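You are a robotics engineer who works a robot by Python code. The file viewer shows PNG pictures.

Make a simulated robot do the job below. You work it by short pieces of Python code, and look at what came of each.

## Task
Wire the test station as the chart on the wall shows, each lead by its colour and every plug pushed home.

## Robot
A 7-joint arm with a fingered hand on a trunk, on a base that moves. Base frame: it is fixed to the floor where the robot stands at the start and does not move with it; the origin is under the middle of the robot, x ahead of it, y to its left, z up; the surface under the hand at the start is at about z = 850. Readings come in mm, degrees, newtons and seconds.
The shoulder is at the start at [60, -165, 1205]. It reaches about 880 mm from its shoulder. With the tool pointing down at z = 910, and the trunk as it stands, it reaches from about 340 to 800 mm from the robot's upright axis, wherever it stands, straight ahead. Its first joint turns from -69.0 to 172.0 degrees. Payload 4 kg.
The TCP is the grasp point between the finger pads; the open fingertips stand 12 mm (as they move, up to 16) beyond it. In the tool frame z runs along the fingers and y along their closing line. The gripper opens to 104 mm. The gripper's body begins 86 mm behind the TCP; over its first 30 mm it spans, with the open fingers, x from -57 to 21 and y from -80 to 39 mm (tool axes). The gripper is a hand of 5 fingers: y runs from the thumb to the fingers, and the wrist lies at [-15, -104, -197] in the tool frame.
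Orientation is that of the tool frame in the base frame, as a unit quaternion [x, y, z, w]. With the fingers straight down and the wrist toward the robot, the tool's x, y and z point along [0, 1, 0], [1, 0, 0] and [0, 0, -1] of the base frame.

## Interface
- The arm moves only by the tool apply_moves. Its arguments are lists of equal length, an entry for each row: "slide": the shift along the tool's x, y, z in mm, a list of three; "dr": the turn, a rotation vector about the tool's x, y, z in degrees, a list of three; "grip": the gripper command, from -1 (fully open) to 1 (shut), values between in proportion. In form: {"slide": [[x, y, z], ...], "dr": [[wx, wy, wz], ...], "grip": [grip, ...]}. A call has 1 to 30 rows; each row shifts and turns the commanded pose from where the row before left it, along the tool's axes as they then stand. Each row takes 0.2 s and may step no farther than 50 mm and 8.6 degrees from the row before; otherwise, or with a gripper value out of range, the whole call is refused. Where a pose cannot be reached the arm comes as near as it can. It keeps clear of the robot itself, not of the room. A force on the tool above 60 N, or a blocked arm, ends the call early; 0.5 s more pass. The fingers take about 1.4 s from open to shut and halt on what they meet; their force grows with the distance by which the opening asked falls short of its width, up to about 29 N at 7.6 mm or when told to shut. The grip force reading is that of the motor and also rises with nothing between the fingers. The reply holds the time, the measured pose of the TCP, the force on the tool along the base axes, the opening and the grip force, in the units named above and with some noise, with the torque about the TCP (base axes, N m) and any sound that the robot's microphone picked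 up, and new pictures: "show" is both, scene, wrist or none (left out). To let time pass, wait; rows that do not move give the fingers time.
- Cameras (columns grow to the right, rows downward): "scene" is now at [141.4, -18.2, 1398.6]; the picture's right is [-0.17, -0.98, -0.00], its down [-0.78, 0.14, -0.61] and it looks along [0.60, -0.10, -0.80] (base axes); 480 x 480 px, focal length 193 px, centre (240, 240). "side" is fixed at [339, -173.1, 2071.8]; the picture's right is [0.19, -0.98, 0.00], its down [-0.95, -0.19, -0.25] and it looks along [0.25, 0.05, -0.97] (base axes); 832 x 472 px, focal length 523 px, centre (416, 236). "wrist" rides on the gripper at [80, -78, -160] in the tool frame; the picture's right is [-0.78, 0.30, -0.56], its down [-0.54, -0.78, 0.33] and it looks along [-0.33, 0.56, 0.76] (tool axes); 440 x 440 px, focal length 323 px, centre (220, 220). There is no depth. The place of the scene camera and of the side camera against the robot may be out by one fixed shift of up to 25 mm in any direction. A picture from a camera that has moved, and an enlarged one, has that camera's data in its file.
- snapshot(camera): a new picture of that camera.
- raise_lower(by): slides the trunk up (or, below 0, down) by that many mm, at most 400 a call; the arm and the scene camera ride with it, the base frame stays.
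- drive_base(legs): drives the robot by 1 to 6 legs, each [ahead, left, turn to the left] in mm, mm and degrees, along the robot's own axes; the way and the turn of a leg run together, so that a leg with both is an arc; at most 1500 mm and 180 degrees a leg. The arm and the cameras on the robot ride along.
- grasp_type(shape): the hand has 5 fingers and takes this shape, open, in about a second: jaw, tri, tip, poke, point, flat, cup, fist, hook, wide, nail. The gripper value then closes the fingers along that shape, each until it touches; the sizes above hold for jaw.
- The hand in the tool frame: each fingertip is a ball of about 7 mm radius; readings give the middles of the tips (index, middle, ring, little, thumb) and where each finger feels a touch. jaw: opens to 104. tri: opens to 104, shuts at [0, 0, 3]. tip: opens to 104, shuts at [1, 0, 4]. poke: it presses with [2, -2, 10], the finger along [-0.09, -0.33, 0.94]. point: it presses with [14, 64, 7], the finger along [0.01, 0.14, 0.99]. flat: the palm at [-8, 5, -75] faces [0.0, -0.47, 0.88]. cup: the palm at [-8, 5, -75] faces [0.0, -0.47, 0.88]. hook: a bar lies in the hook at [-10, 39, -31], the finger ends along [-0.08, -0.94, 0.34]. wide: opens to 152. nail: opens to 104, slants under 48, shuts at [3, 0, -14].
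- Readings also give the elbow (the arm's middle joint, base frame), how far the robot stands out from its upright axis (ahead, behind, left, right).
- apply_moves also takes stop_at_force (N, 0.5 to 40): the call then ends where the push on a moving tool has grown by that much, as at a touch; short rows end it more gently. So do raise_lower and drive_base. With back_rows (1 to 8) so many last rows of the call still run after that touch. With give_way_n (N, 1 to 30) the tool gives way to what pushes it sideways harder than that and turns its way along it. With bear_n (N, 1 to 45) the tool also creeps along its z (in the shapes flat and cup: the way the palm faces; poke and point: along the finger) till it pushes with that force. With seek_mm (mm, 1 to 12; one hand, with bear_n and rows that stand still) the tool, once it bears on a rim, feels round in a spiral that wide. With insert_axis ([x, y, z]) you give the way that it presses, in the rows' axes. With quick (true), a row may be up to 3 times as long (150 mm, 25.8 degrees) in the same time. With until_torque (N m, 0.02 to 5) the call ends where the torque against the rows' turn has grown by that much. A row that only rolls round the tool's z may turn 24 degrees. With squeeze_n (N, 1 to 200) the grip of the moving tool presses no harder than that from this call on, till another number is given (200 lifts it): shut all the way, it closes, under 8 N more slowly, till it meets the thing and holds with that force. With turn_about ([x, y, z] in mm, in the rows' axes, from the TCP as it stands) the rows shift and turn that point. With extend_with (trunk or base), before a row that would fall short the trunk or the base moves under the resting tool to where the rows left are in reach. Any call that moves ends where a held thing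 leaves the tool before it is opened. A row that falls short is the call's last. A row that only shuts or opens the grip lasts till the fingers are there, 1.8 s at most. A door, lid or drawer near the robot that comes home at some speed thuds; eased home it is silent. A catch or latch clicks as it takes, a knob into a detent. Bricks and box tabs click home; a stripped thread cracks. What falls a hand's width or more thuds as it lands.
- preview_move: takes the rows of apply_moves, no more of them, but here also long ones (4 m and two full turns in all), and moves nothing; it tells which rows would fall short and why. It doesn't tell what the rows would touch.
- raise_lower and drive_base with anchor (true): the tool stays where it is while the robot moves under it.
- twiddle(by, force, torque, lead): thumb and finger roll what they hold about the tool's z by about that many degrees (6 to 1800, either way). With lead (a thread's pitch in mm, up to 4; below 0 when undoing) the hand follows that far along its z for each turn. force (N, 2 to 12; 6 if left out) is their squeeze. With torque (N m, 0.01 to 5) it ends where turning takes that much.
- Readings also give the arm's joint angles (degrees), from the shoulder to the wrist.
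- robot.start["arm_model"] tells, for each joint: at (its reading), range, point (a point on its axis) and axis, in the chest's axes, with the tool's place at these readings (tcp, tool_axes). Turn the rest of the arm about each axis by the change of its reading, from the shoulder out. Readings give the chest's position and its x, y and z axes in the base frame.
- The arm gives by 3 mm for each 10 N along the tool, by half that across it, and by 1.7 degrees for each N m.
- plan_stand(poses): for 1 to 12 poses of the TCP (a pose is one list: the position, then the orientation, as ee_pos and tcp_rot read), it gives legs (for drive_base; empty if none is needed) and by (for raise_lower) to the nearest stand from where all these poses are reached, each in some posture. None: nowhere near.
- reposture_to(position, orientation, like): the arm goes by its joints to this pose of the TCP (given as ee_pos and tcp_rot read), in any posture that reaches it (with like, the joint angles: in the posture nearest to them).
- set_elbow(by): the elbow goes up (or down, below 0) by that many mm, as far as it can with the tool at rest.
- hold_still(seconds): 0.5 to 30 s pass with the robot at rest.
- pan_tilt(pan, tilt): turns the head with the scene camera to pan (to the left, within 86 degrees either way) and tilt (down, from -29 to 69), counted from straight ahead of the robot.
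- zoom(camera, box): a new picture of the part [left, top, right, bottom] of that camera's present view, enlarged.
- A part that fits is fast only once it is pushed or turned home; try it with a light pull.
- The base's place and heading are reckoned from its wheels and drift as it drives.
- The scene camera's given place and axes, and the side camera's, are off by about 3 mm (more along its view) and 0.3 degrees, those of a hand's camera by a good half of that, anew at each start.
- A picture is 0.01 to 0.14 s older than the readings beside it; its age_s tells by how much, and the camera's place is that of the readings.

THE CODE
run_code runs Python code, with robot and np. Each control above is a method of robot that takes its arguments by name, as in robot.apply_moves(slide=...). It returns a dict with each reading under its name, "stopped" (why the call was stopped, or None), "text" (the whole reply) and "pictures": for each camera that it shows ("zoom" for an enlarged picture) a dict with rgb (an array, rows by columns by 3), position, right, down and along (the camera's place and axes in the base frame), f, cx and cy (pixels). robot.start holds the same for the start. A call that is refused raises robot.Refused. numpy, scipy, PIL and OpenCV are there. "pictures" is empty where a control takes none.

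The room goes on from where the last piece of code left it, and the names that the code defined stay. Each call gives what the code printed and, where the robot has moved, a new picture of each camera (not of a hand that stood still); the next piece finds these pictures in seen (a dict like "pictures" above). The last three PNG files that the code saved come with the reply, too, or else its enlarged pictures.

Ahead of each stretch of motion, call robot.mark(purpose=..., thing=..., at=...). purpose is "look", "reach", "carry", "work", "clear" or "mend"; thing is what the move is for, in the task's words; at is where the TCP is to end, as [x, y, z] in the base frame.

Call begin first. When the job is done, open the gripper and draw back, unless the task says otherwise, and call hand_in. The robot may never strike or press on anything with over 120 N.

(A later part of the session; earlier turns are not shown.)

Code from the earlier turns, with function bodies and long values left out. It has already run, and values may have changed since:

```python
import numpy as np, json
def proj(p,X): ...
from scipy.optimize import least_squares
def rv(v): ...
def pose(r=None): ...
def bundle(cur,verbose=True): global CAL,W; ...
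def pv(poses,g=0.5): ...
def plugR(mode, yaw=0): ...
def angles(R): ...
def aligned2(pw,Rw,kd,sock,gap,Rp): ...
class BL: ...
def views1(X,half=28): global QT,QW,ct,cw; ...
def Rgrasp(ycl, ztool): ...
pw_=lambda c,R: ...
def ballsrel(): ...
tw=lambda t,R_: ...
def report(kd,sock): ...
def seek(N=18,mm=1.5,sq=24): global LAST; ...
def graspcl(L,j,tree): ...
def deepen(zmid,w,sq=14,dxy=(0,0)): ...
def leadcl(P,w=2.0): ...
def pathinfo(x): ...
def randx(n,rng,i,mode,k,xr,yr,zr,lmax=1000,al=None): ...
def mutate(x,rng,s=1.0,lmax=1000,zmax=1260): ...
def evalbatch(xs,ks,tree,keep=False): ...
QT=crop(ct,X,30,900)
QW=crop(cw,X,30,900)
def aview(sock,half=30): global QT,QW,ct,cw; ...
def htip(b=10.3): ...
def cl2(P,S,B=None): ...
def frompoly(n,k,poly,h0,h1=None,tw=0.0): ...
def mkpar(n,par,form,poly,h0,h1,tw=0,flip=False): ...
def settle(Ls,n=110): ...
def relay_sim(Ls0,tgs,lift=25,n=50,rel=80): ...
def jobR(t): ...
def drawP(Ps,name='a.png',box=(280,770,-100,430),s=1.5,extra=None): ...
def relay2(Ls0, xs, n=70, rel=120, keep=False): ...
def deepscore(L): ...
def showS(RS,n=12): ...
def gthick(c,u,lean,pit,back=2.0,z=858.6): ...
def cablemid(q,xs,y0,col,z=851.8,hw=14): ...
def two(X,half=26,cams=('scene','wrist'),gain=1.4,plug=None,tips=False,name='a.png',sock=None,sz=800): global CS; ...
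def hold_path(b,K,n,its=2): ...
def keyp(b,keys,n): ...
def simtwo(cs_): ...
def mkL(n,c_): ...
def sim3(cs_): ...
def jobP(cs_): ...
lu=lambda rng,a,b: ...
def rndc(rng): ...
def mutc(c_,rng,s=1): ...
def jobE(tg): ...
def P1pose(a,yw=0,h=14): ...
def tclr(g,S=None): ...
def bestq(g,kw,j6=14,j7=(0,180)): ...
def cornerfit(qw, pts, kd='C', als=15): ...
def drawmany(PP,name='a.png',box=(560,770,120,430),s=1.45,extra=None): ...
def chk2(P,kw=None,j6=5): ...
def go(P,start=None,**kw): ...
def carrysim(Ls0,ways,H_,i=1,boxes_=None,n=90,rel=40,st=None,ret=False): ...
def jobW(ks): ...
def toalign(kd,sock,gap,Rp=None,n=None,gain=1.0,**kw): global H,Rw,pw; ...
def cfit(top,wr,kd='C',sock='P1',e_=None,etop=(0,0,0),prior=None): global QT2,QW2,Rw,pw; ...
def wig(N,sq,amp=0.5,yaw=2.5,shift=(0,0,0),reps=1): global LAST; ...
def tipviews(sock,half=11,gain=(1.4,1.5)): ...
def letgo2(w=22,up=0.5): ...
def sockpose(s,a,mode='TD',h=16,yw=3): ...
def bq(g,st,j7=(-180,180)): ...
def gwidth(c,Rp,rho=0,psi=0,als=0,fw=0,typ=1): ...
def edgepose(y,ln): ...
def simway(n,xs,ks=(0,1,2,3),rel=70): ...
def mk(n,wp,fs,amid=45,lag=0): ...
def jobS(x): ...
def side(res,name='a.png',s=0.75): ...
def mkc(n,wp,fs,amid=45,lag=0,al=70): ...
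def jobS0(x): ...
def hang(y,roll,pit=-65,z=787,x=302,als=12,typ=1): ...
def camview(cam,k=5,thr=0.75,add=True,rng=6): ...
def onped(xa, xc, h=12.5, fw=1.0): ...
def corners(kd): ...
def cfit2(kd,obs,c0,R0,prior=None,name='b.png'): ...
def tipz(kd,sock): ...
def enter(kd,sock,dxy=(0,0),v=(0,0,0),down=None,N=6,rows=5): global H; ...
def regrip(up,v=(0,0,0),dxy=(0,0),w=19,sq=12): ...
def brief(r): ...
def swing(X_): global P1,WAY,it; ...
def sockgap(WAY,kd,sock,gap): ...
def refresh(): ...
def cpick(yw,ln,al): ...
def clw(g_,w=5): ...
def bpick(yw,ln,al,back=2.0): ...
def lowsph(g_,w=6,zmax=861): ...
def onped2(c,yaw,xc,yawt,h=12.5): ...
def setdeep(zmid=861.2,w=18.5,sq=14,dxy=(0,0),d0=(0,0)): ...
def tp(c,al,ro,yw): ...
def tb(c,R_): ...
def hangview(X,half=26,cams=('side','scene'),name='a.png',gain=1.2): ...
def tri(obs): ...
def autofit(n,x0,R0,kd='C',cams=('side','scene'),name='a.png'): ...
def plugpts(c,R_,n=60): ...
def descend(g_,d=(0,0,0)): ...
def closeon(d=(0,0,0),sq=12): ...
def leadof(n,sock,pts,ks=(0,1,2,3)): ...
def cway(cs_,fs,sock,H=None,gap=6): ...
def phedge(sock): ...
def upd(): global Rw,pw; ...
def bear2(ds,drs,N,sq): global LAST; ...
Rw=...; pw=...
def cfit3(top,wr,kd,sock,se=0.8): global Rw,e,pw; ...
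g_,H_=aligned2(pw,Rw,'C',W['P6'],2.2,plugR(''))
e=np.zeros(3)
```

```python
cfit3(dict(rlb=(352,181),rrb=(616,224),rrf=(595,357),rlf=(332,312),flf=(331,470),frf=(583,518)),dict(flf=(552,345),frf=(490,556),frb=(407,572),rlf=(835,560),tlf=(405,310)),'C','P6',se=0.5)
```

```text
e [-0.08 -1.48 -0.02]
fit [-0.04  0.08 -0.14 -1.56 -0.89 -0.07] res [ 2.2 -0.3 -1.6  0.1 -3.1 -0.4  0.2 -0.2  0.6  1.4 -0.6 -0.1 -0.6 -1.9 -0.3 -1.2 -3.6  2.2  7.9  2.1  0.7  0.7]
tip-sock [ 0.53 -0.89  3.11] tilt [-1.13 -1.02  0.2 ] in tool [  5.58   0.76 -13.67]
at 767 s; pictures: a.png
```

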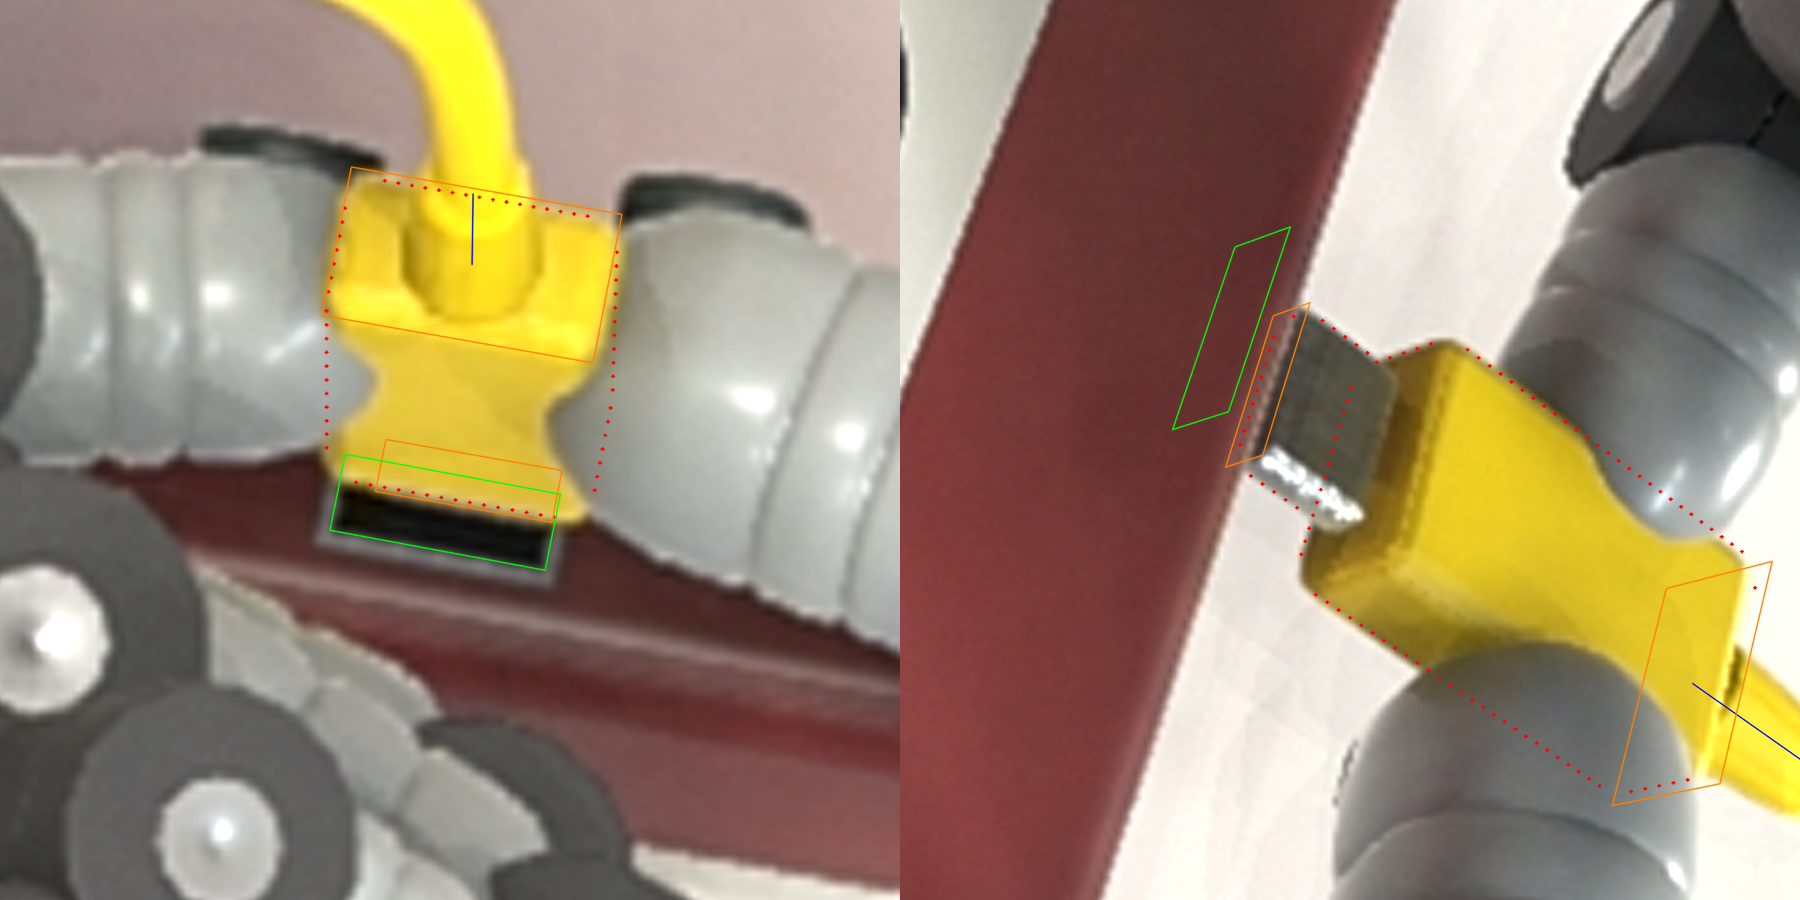

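```python
robot.mark(purpose='work',thing='press yellow small plug home in phone 6',at=(pose()[0]-[0,0,10]).tolist())
enter('C','P6',(-0.55,0.75),v=(1.5,0.5,0),N=6); upd(); aview('P6',20)
```

```text
t 768.6 p [733.0, -121.5, 1040.6] F [0.8, 0.7, 2.4] T [0.05, 0.0, -0.01] w 5.7 ff 11.7 q [54, 52, -41, 41, -8, 43, -22] el [219, -226, 1052]
   > touch: [[4.1, 4.3, -14.3], -, -, -, [2.5, -6.8, -14.8]]
   > joints allow a turn about the tool's z of: [40.0, -60.0]
   > stopped in row 4: the force on the tool changed by as much as was asked; the commanded pose now lies on the row's line, as far along as the tool got
   tips [3.8, 8.6, -13.7] [2.6, -11.7, -15.1]
   err [0.35 0.33 2.18] [-0.39 -0.05  0.11]
tip [ 0.53 -0.52 -0.5 ]
t 769.9 p [732.8, -120.8, 1039.1] F [-0.1, 1.6, 5.9] T [-0.01, 0.12, -0.02] w 5.7 ff 11.7 q [54, 52, -41, 40, -8, 44, -23] el [223, -222, 1048]
   > mean force: [-0.25, 0.7, 4.02]
   > touch: [[4.9, 4.7, -14.2], -, -, -, [2.6, -7.2, -14.9]]
   > joints allow a turn about the tool's z of: [40.0, -60.0]
   tips [3.8, 8.6, -13.7] [2.6, -12.9, -14.9]
tip [ 0.36  0.3  -2.01]
at 770 s; pictures: scene, wrist, side, a.png
```

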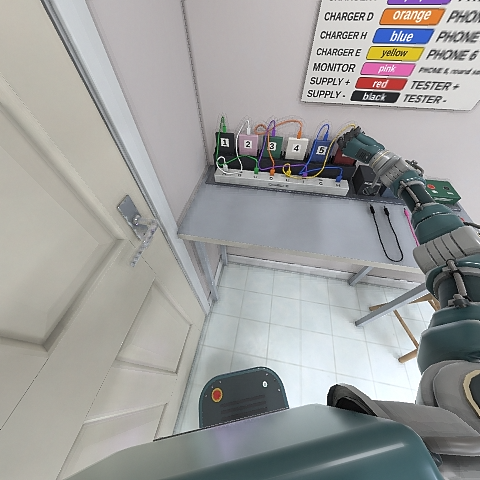

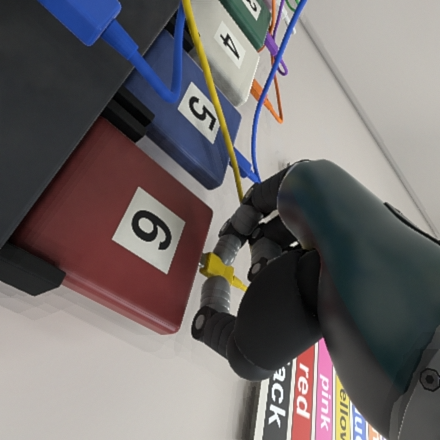

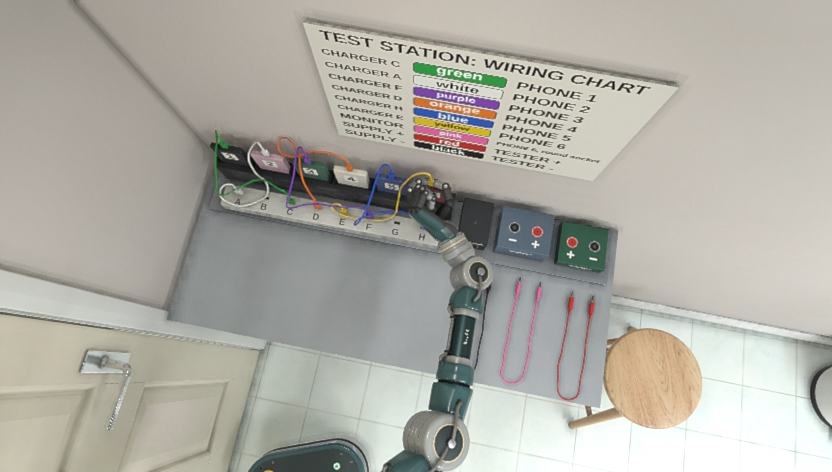

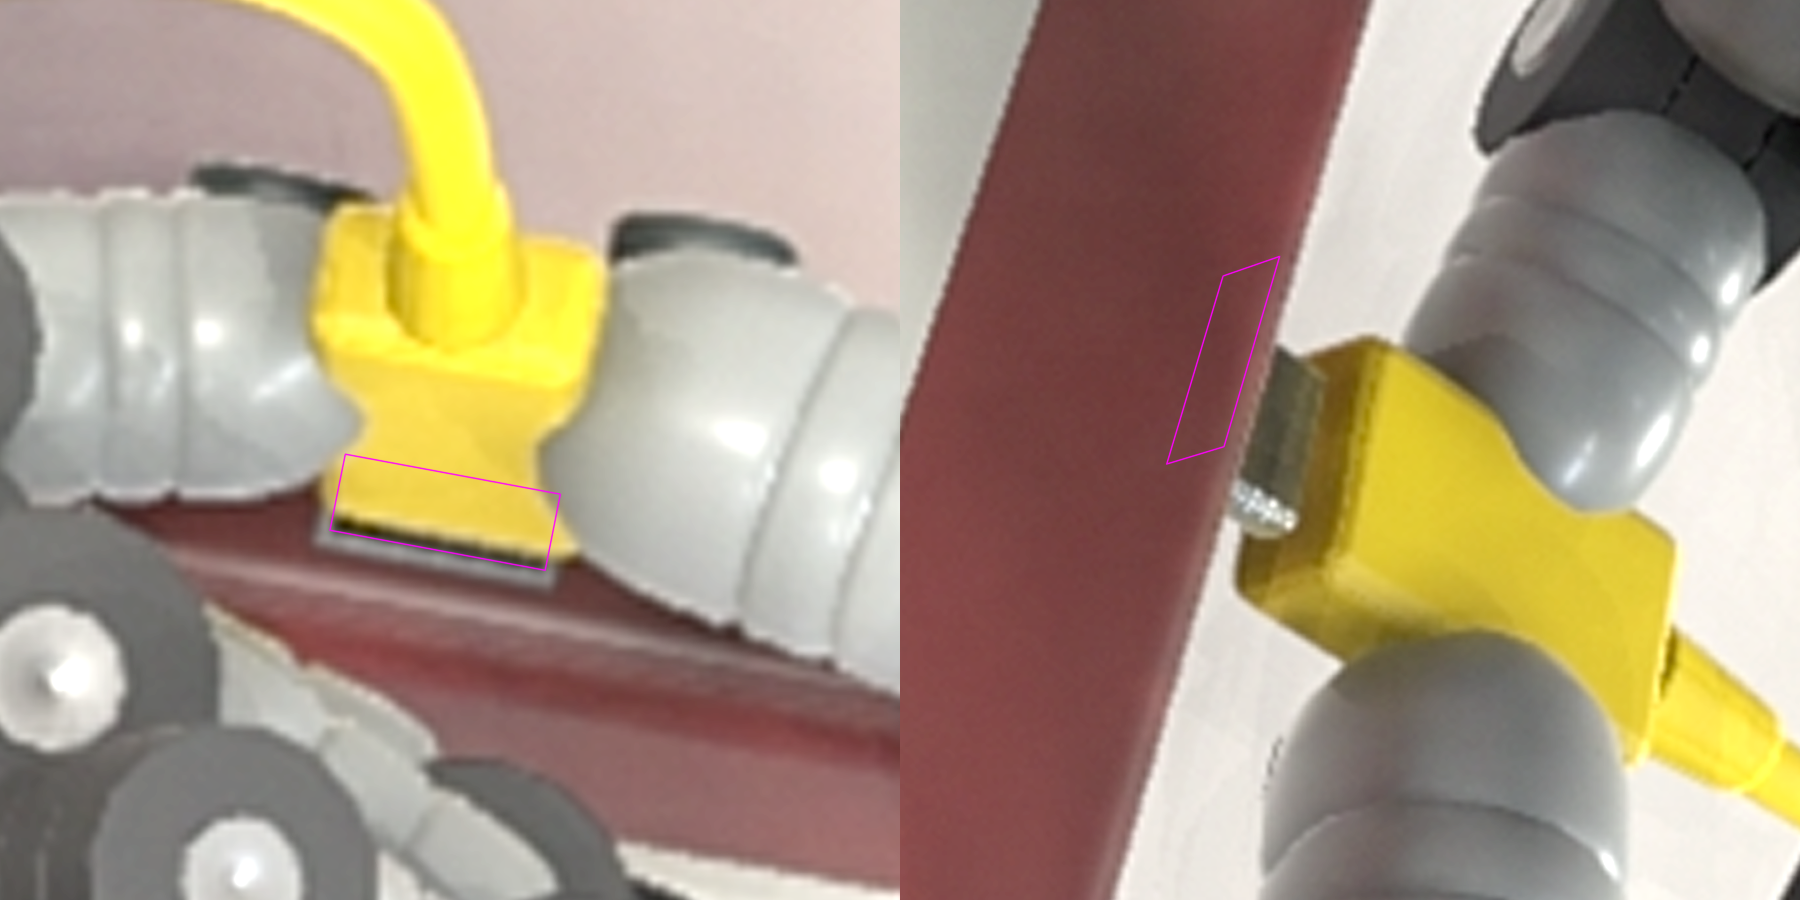

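```python
cfit3(dict(rlb=(337,210),rrb=(602,253),rrf=(580,385),rlf=(316,338),flf=(324,506),frf=(572,556)),dict(flf=(482,342),frf=(424,558),frb=(341,578),rlf=(768,535)),'C','P6',se=0.5)
```

```text
e [-1.21  0.31 -0.14]
fit [-0.3  -0.44  1.8  -2.51  0.7  -0.69] res [ 2.7 -0.4 -1.9  0.2 -3.6 -0.5  0.5  0.2  0.5  1.4  0.2 -0.5 -0.9 -3.   1.4 -1.3 -3.1  0.9  6.9  3.3]
tip-sock [-0.16 -0.9  -0.2 ] tilt [-2.27  0.05 -0.43] in tool [  3.74   0.42 -13.66]
at 770 s; pictures: a.png
```

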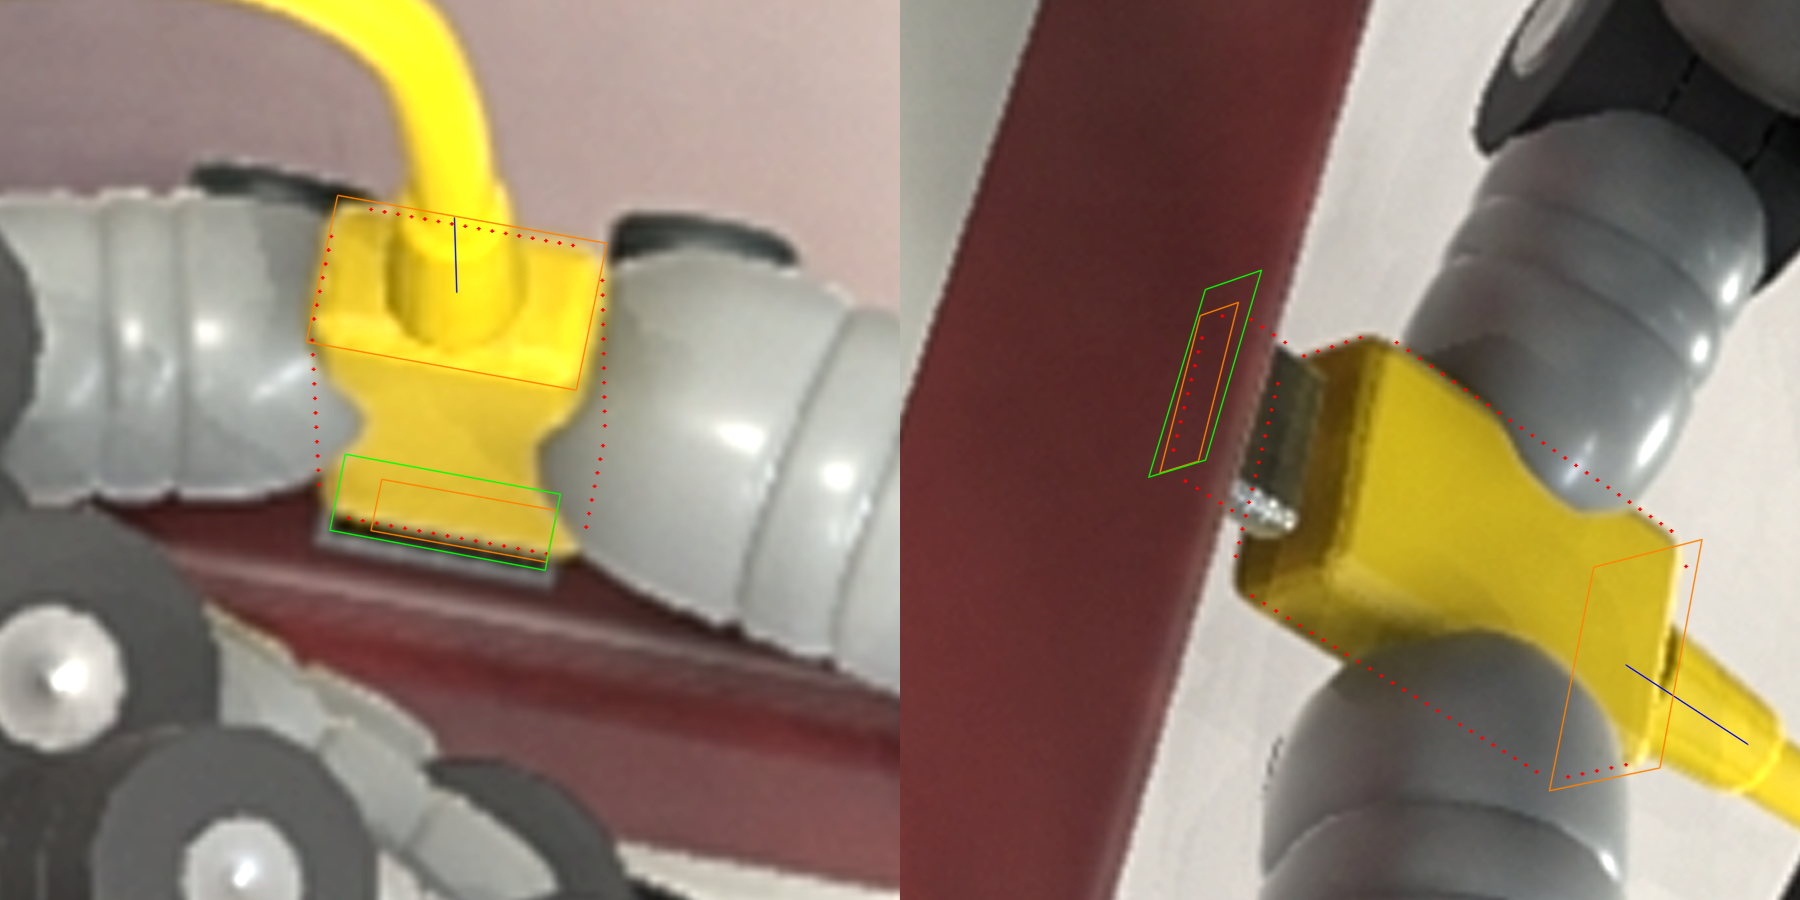

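```python
p,R=pose(); H=(R.T@(pw-p),R.T@Rw)
bear2([(0,.15,0)]*3+[(0,0,0)]*4,[(1.2,0,0)]*3+[(0,0,2),(0,0,-3),(0,0,2),(0,0,0)],8,13); print(tipz('C','P6')); upd(); aview('P6',20)
```

```text
t 771.5 p [733.0, -121.2, 1037.5] F [-0.8, -0.5, 7.8] T [0.0, 0.12, 0.02] w 4.8 ff 12.6 q [54, 50, -40, 38, -7, 46, -22] el [227, -214, 1048]
   > touch: [[4.1, 6.5, -12.6], -, -, -, [3.2, -7.1, -14.6]]
   > joints allow a turn about the tool's z of: [30.0, -60.0]
   tips [4.0, 8.6, -13.5] [2.9, -11.2, -15.3]
went 1.599999999999909
[-0.03  0.05 -1.78]
at 772 s; pictures: scene, wrist, side, a.png
```

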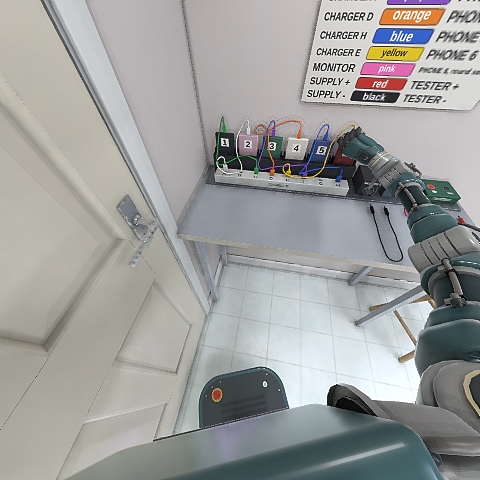

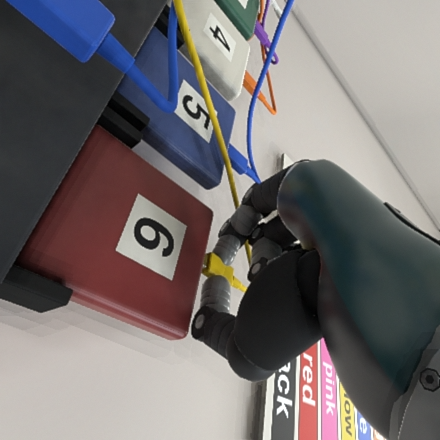

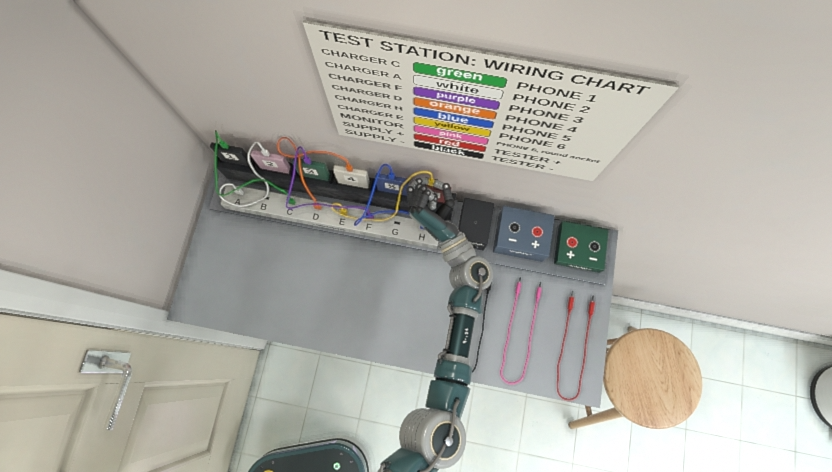

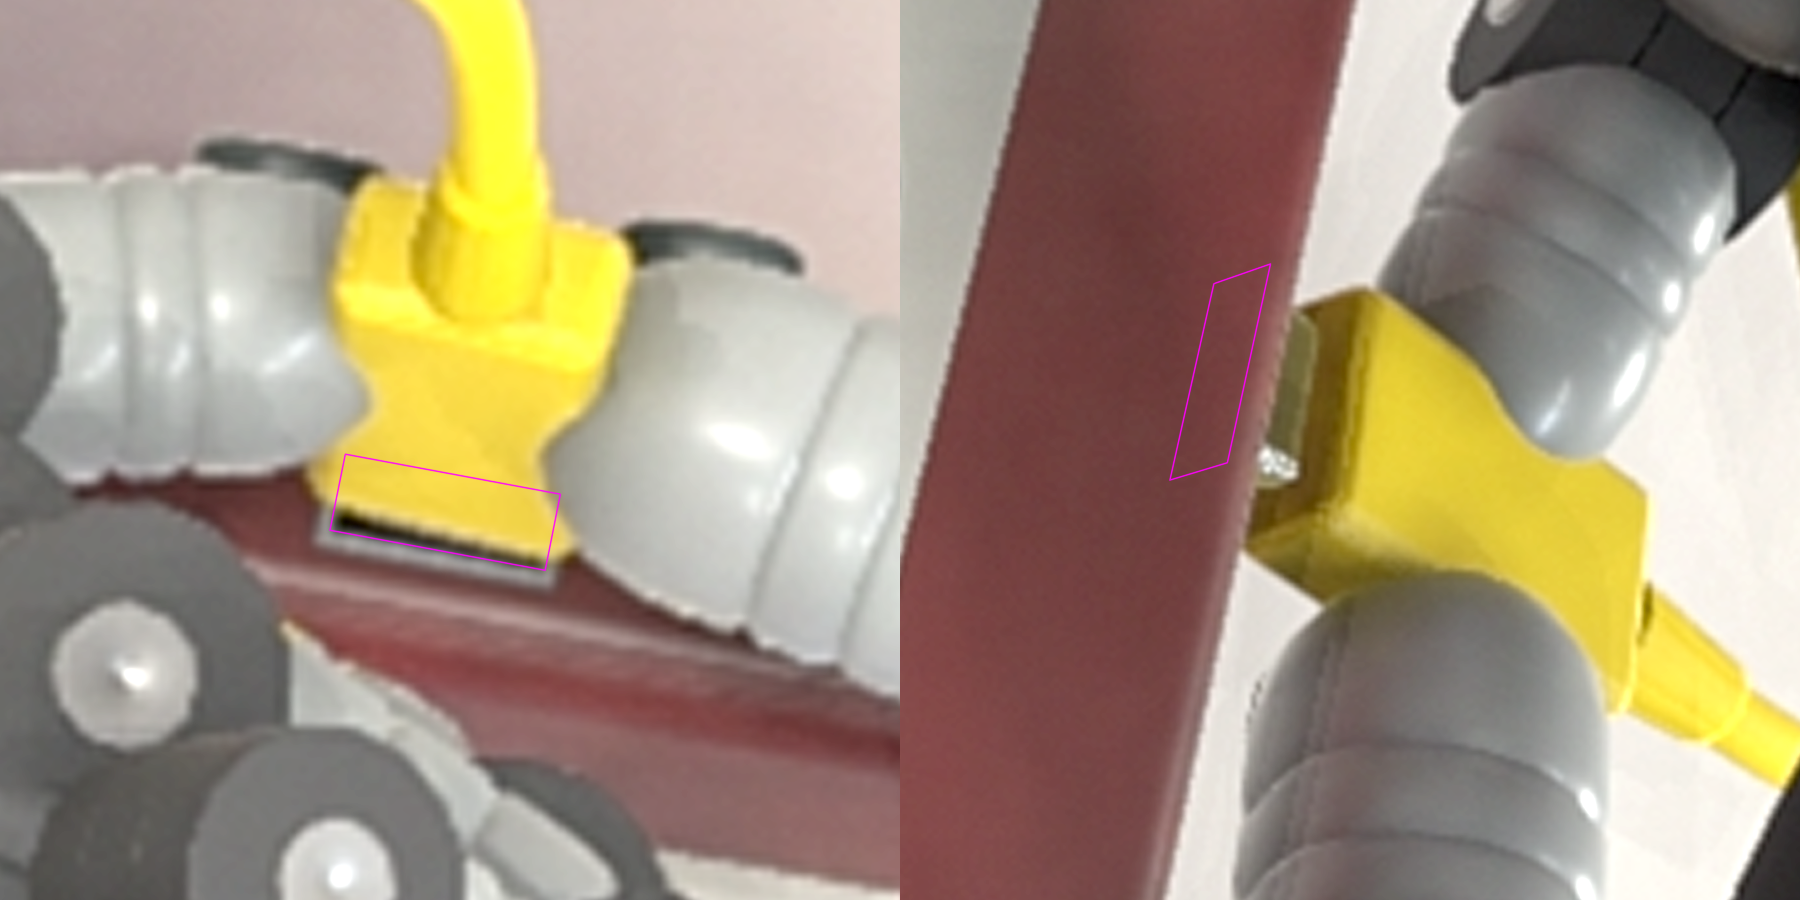

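```python
cfit3(dict(rlb=(367,180),rrb=(630,240),rrf=(598,368),rlf=(338,305),flf=(318,494),frf=(568,553)),dict(flf=(472,293),frf=(430,510),frb=(345,537),rlf=(742,492)),'C','P6',se=0.5)
```

```text
e [-0.1  -1.09 -0.01]
fit [ 1.01 -0.14  0.44 -1.05  2.67 -3.2 ] res [ 2.2  0.1 -2.7 -0.2 -3.  -1.   0.7  0.2  1.1  0.4 -0.7  0.2 -0.7 -1.6  0.8 -0.4 -5.1  0.9  7.7  1.3]
tip-sock [ 0.19 -0.37 -1.32] tilt [ 0.36  2.88 -2.98] in tool [  3.47   0.24 -12.6 ]
at 772 s; pictures: a.png
```

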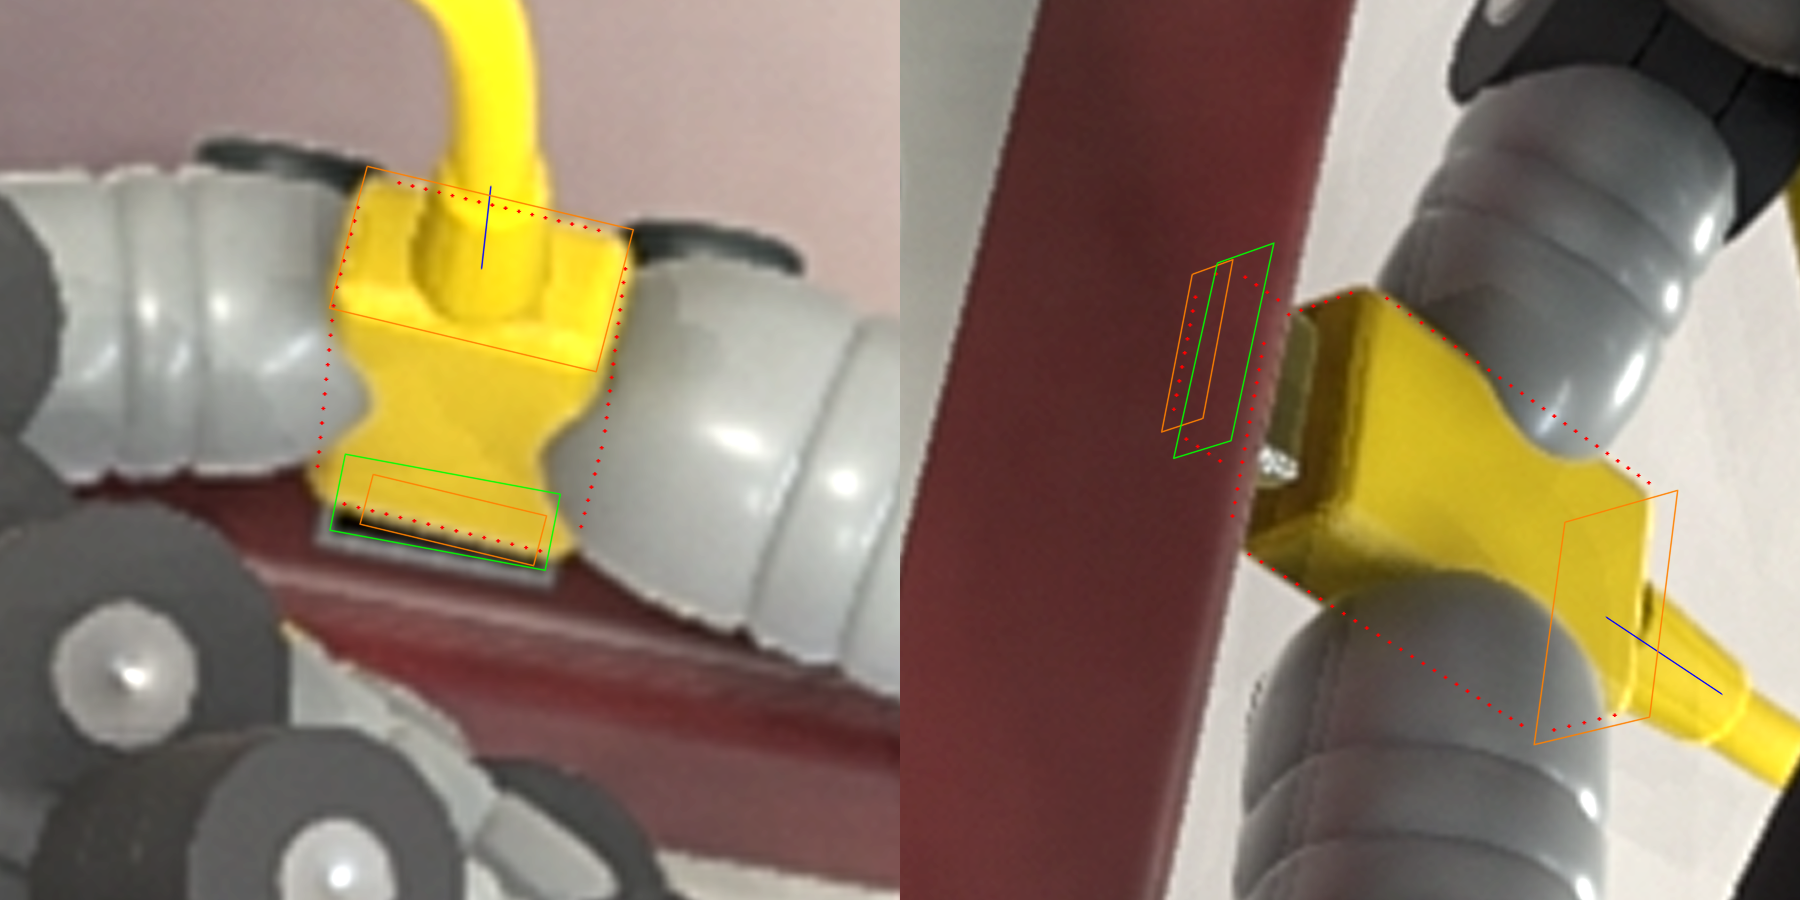

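```python
p,R=pose(); H=(R.T@(pw-p),R.T@Rw)
bear2([(-.4,0,0)]*3+[(0,0,0)]*5,[(0.5,-0.7,1.6)]*3+[(0,0,0)]*5,12.5,17); print(tipz('C','P6')); upd(); aview('P6',20)
```

```text
t 773.4 p [731.3, -121.0, 1035.4] F [-0.4, -1.8, 11.2] T [-0.08, 0.18, 0.03] w 4.8 ff 17.3 q [61, 45, -41, 20, -9, 62, -23] el [252, -180, 1057]
   > mean force: [-0.53, -1.76, 10.68]
   > touch: [[4.3, 5.7, -13.8], -, -, -, [2.9, -6.8, -14.8]]
   > joints allow a turn about the tool's z of: [0.0, -70.0]
   tips [3.1, 8.5, -13.7] [2.5, -12.1, -14.7]
went 2.099999999999909
[-0.61 -0.51 -3.89]
at 773 s; pictures: scene, wrist, side, a.png
```

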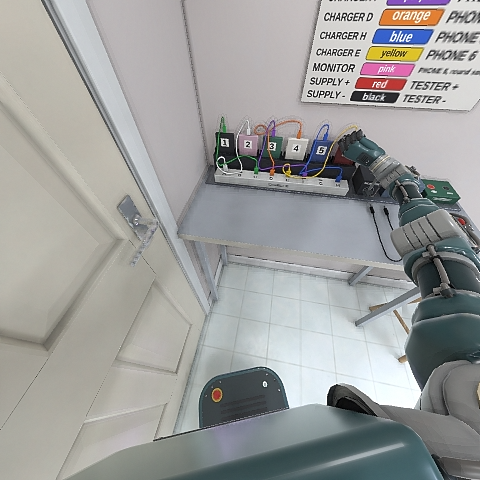

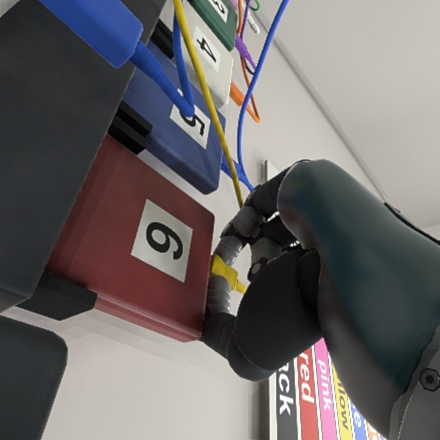

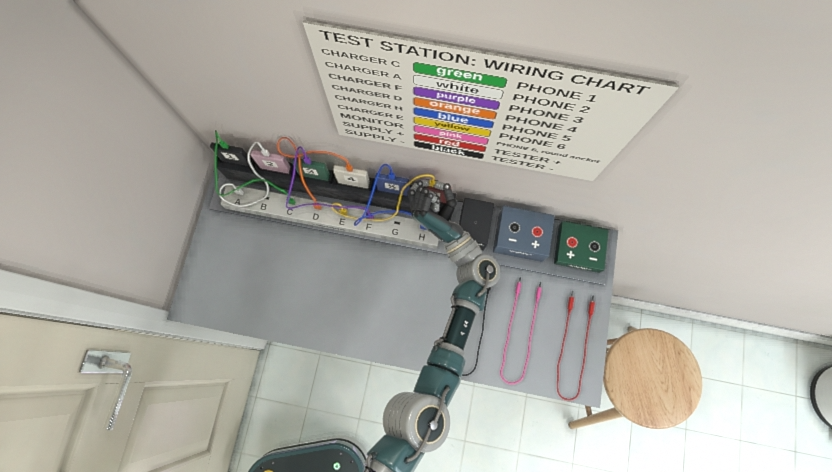

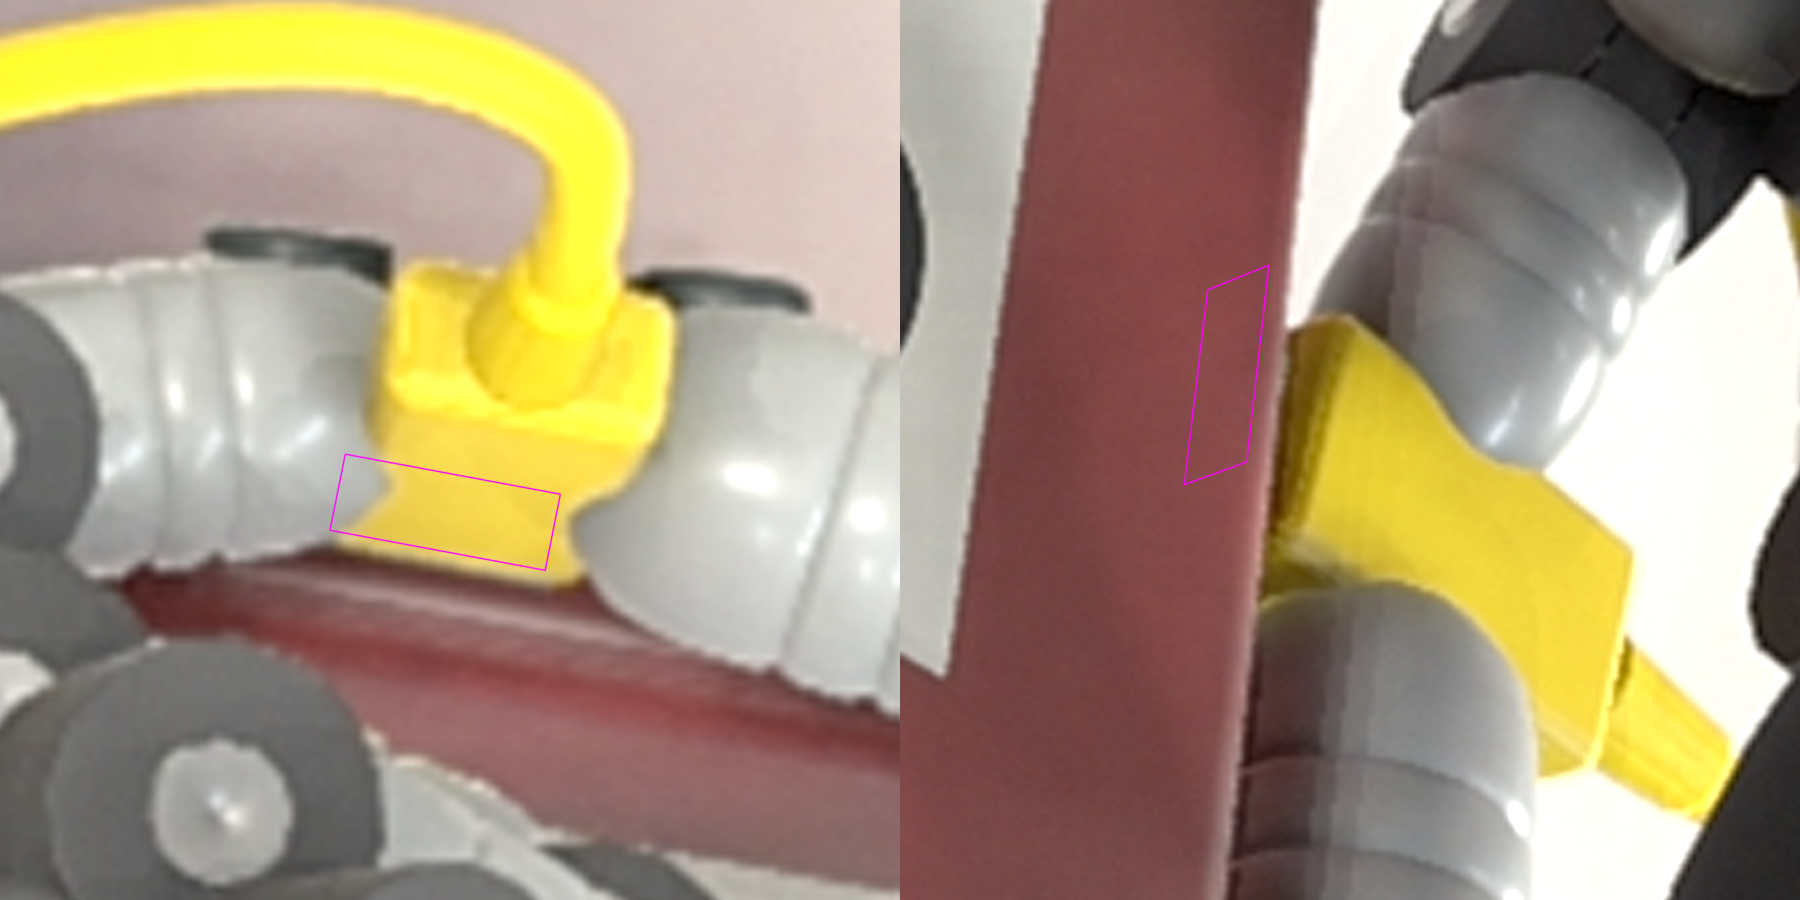

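```python
cfit3(dict(rlb=(406,268),rrb=(672,310),rrf=(650,440),rlf=(386,397),flf=(328,545),frf=(572,582)),dict(flf=(448,318),frf=(392,542),rlf=(728,553),rrf=(690,757)),'C','P6',se=0.5)
```

```text
e [-2.19  0.19 -0.19]
fit [-0.6  -0.8   1.12  4.59 -1.78  1.46] res [ 1.1 -1.  -3.9 -1.  -2.3 -0.2  1.8  0.2 -0.2  0.4  0.8  1.8 -1.8  0.  -1.4 -3.2  4.7 -0.   3.2  1.4]
tip-sock [-0.7   0.06 -2.67] tilt [ 6.58 -1.08  3.54] in tool [  2.14  -0.29 -13.03]
at 773 s; pictures: a.png
```

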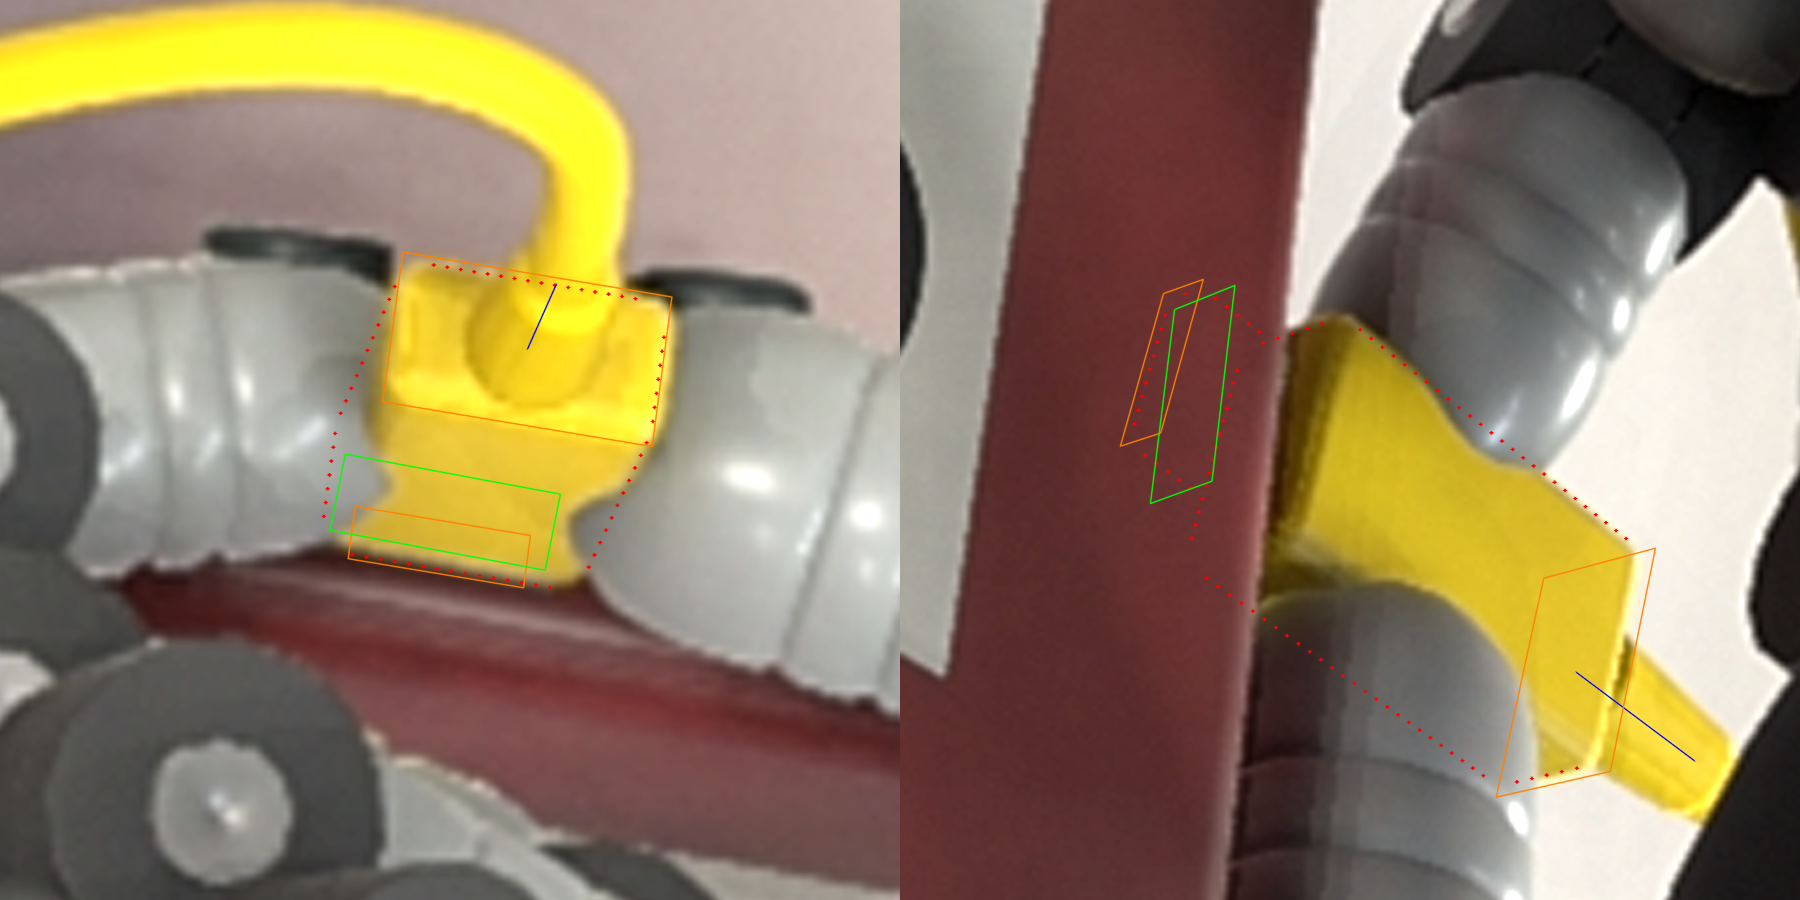

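```python
p,R=pose(); H=(R.T@(pw-p),R.T@Rw)
bear2([(0.05,.42,0)]*4+[(0,0,0)]*4,[(-1.2,0.2,-0.7)]*4+[(0,0,0)]*4,12.5,17); print(tipz('C','P6')); upd(); aview('P6',20)
```

```text
t 775.1 p [731.5, -119.7, 1030.5] F [0.4, -1.5, 11.4] T [-0.06, 0.14, 0.01] w 4.8 ff 16.9 q [57, 48, -41, 31, -10, 52, -24] el [234, -202, 1050]
   > mean force: [-0.07, -0.84, 11.7]
   > touch: [[2.5, 4.5, -12.6], -, -, -, [2.9, -6.9, -14.8]]
   > joints allow a turn about the tool's z of: [10.0, -60.0]
   > heard: snap
   tips [3.1, 8.5, -13.7] [3.2, -12.2, -15.0]
went 4.900000000000091
[-0.82 -0.02 -7.37]
at 775 s; pictures: scene, wrist, side, a.png
```

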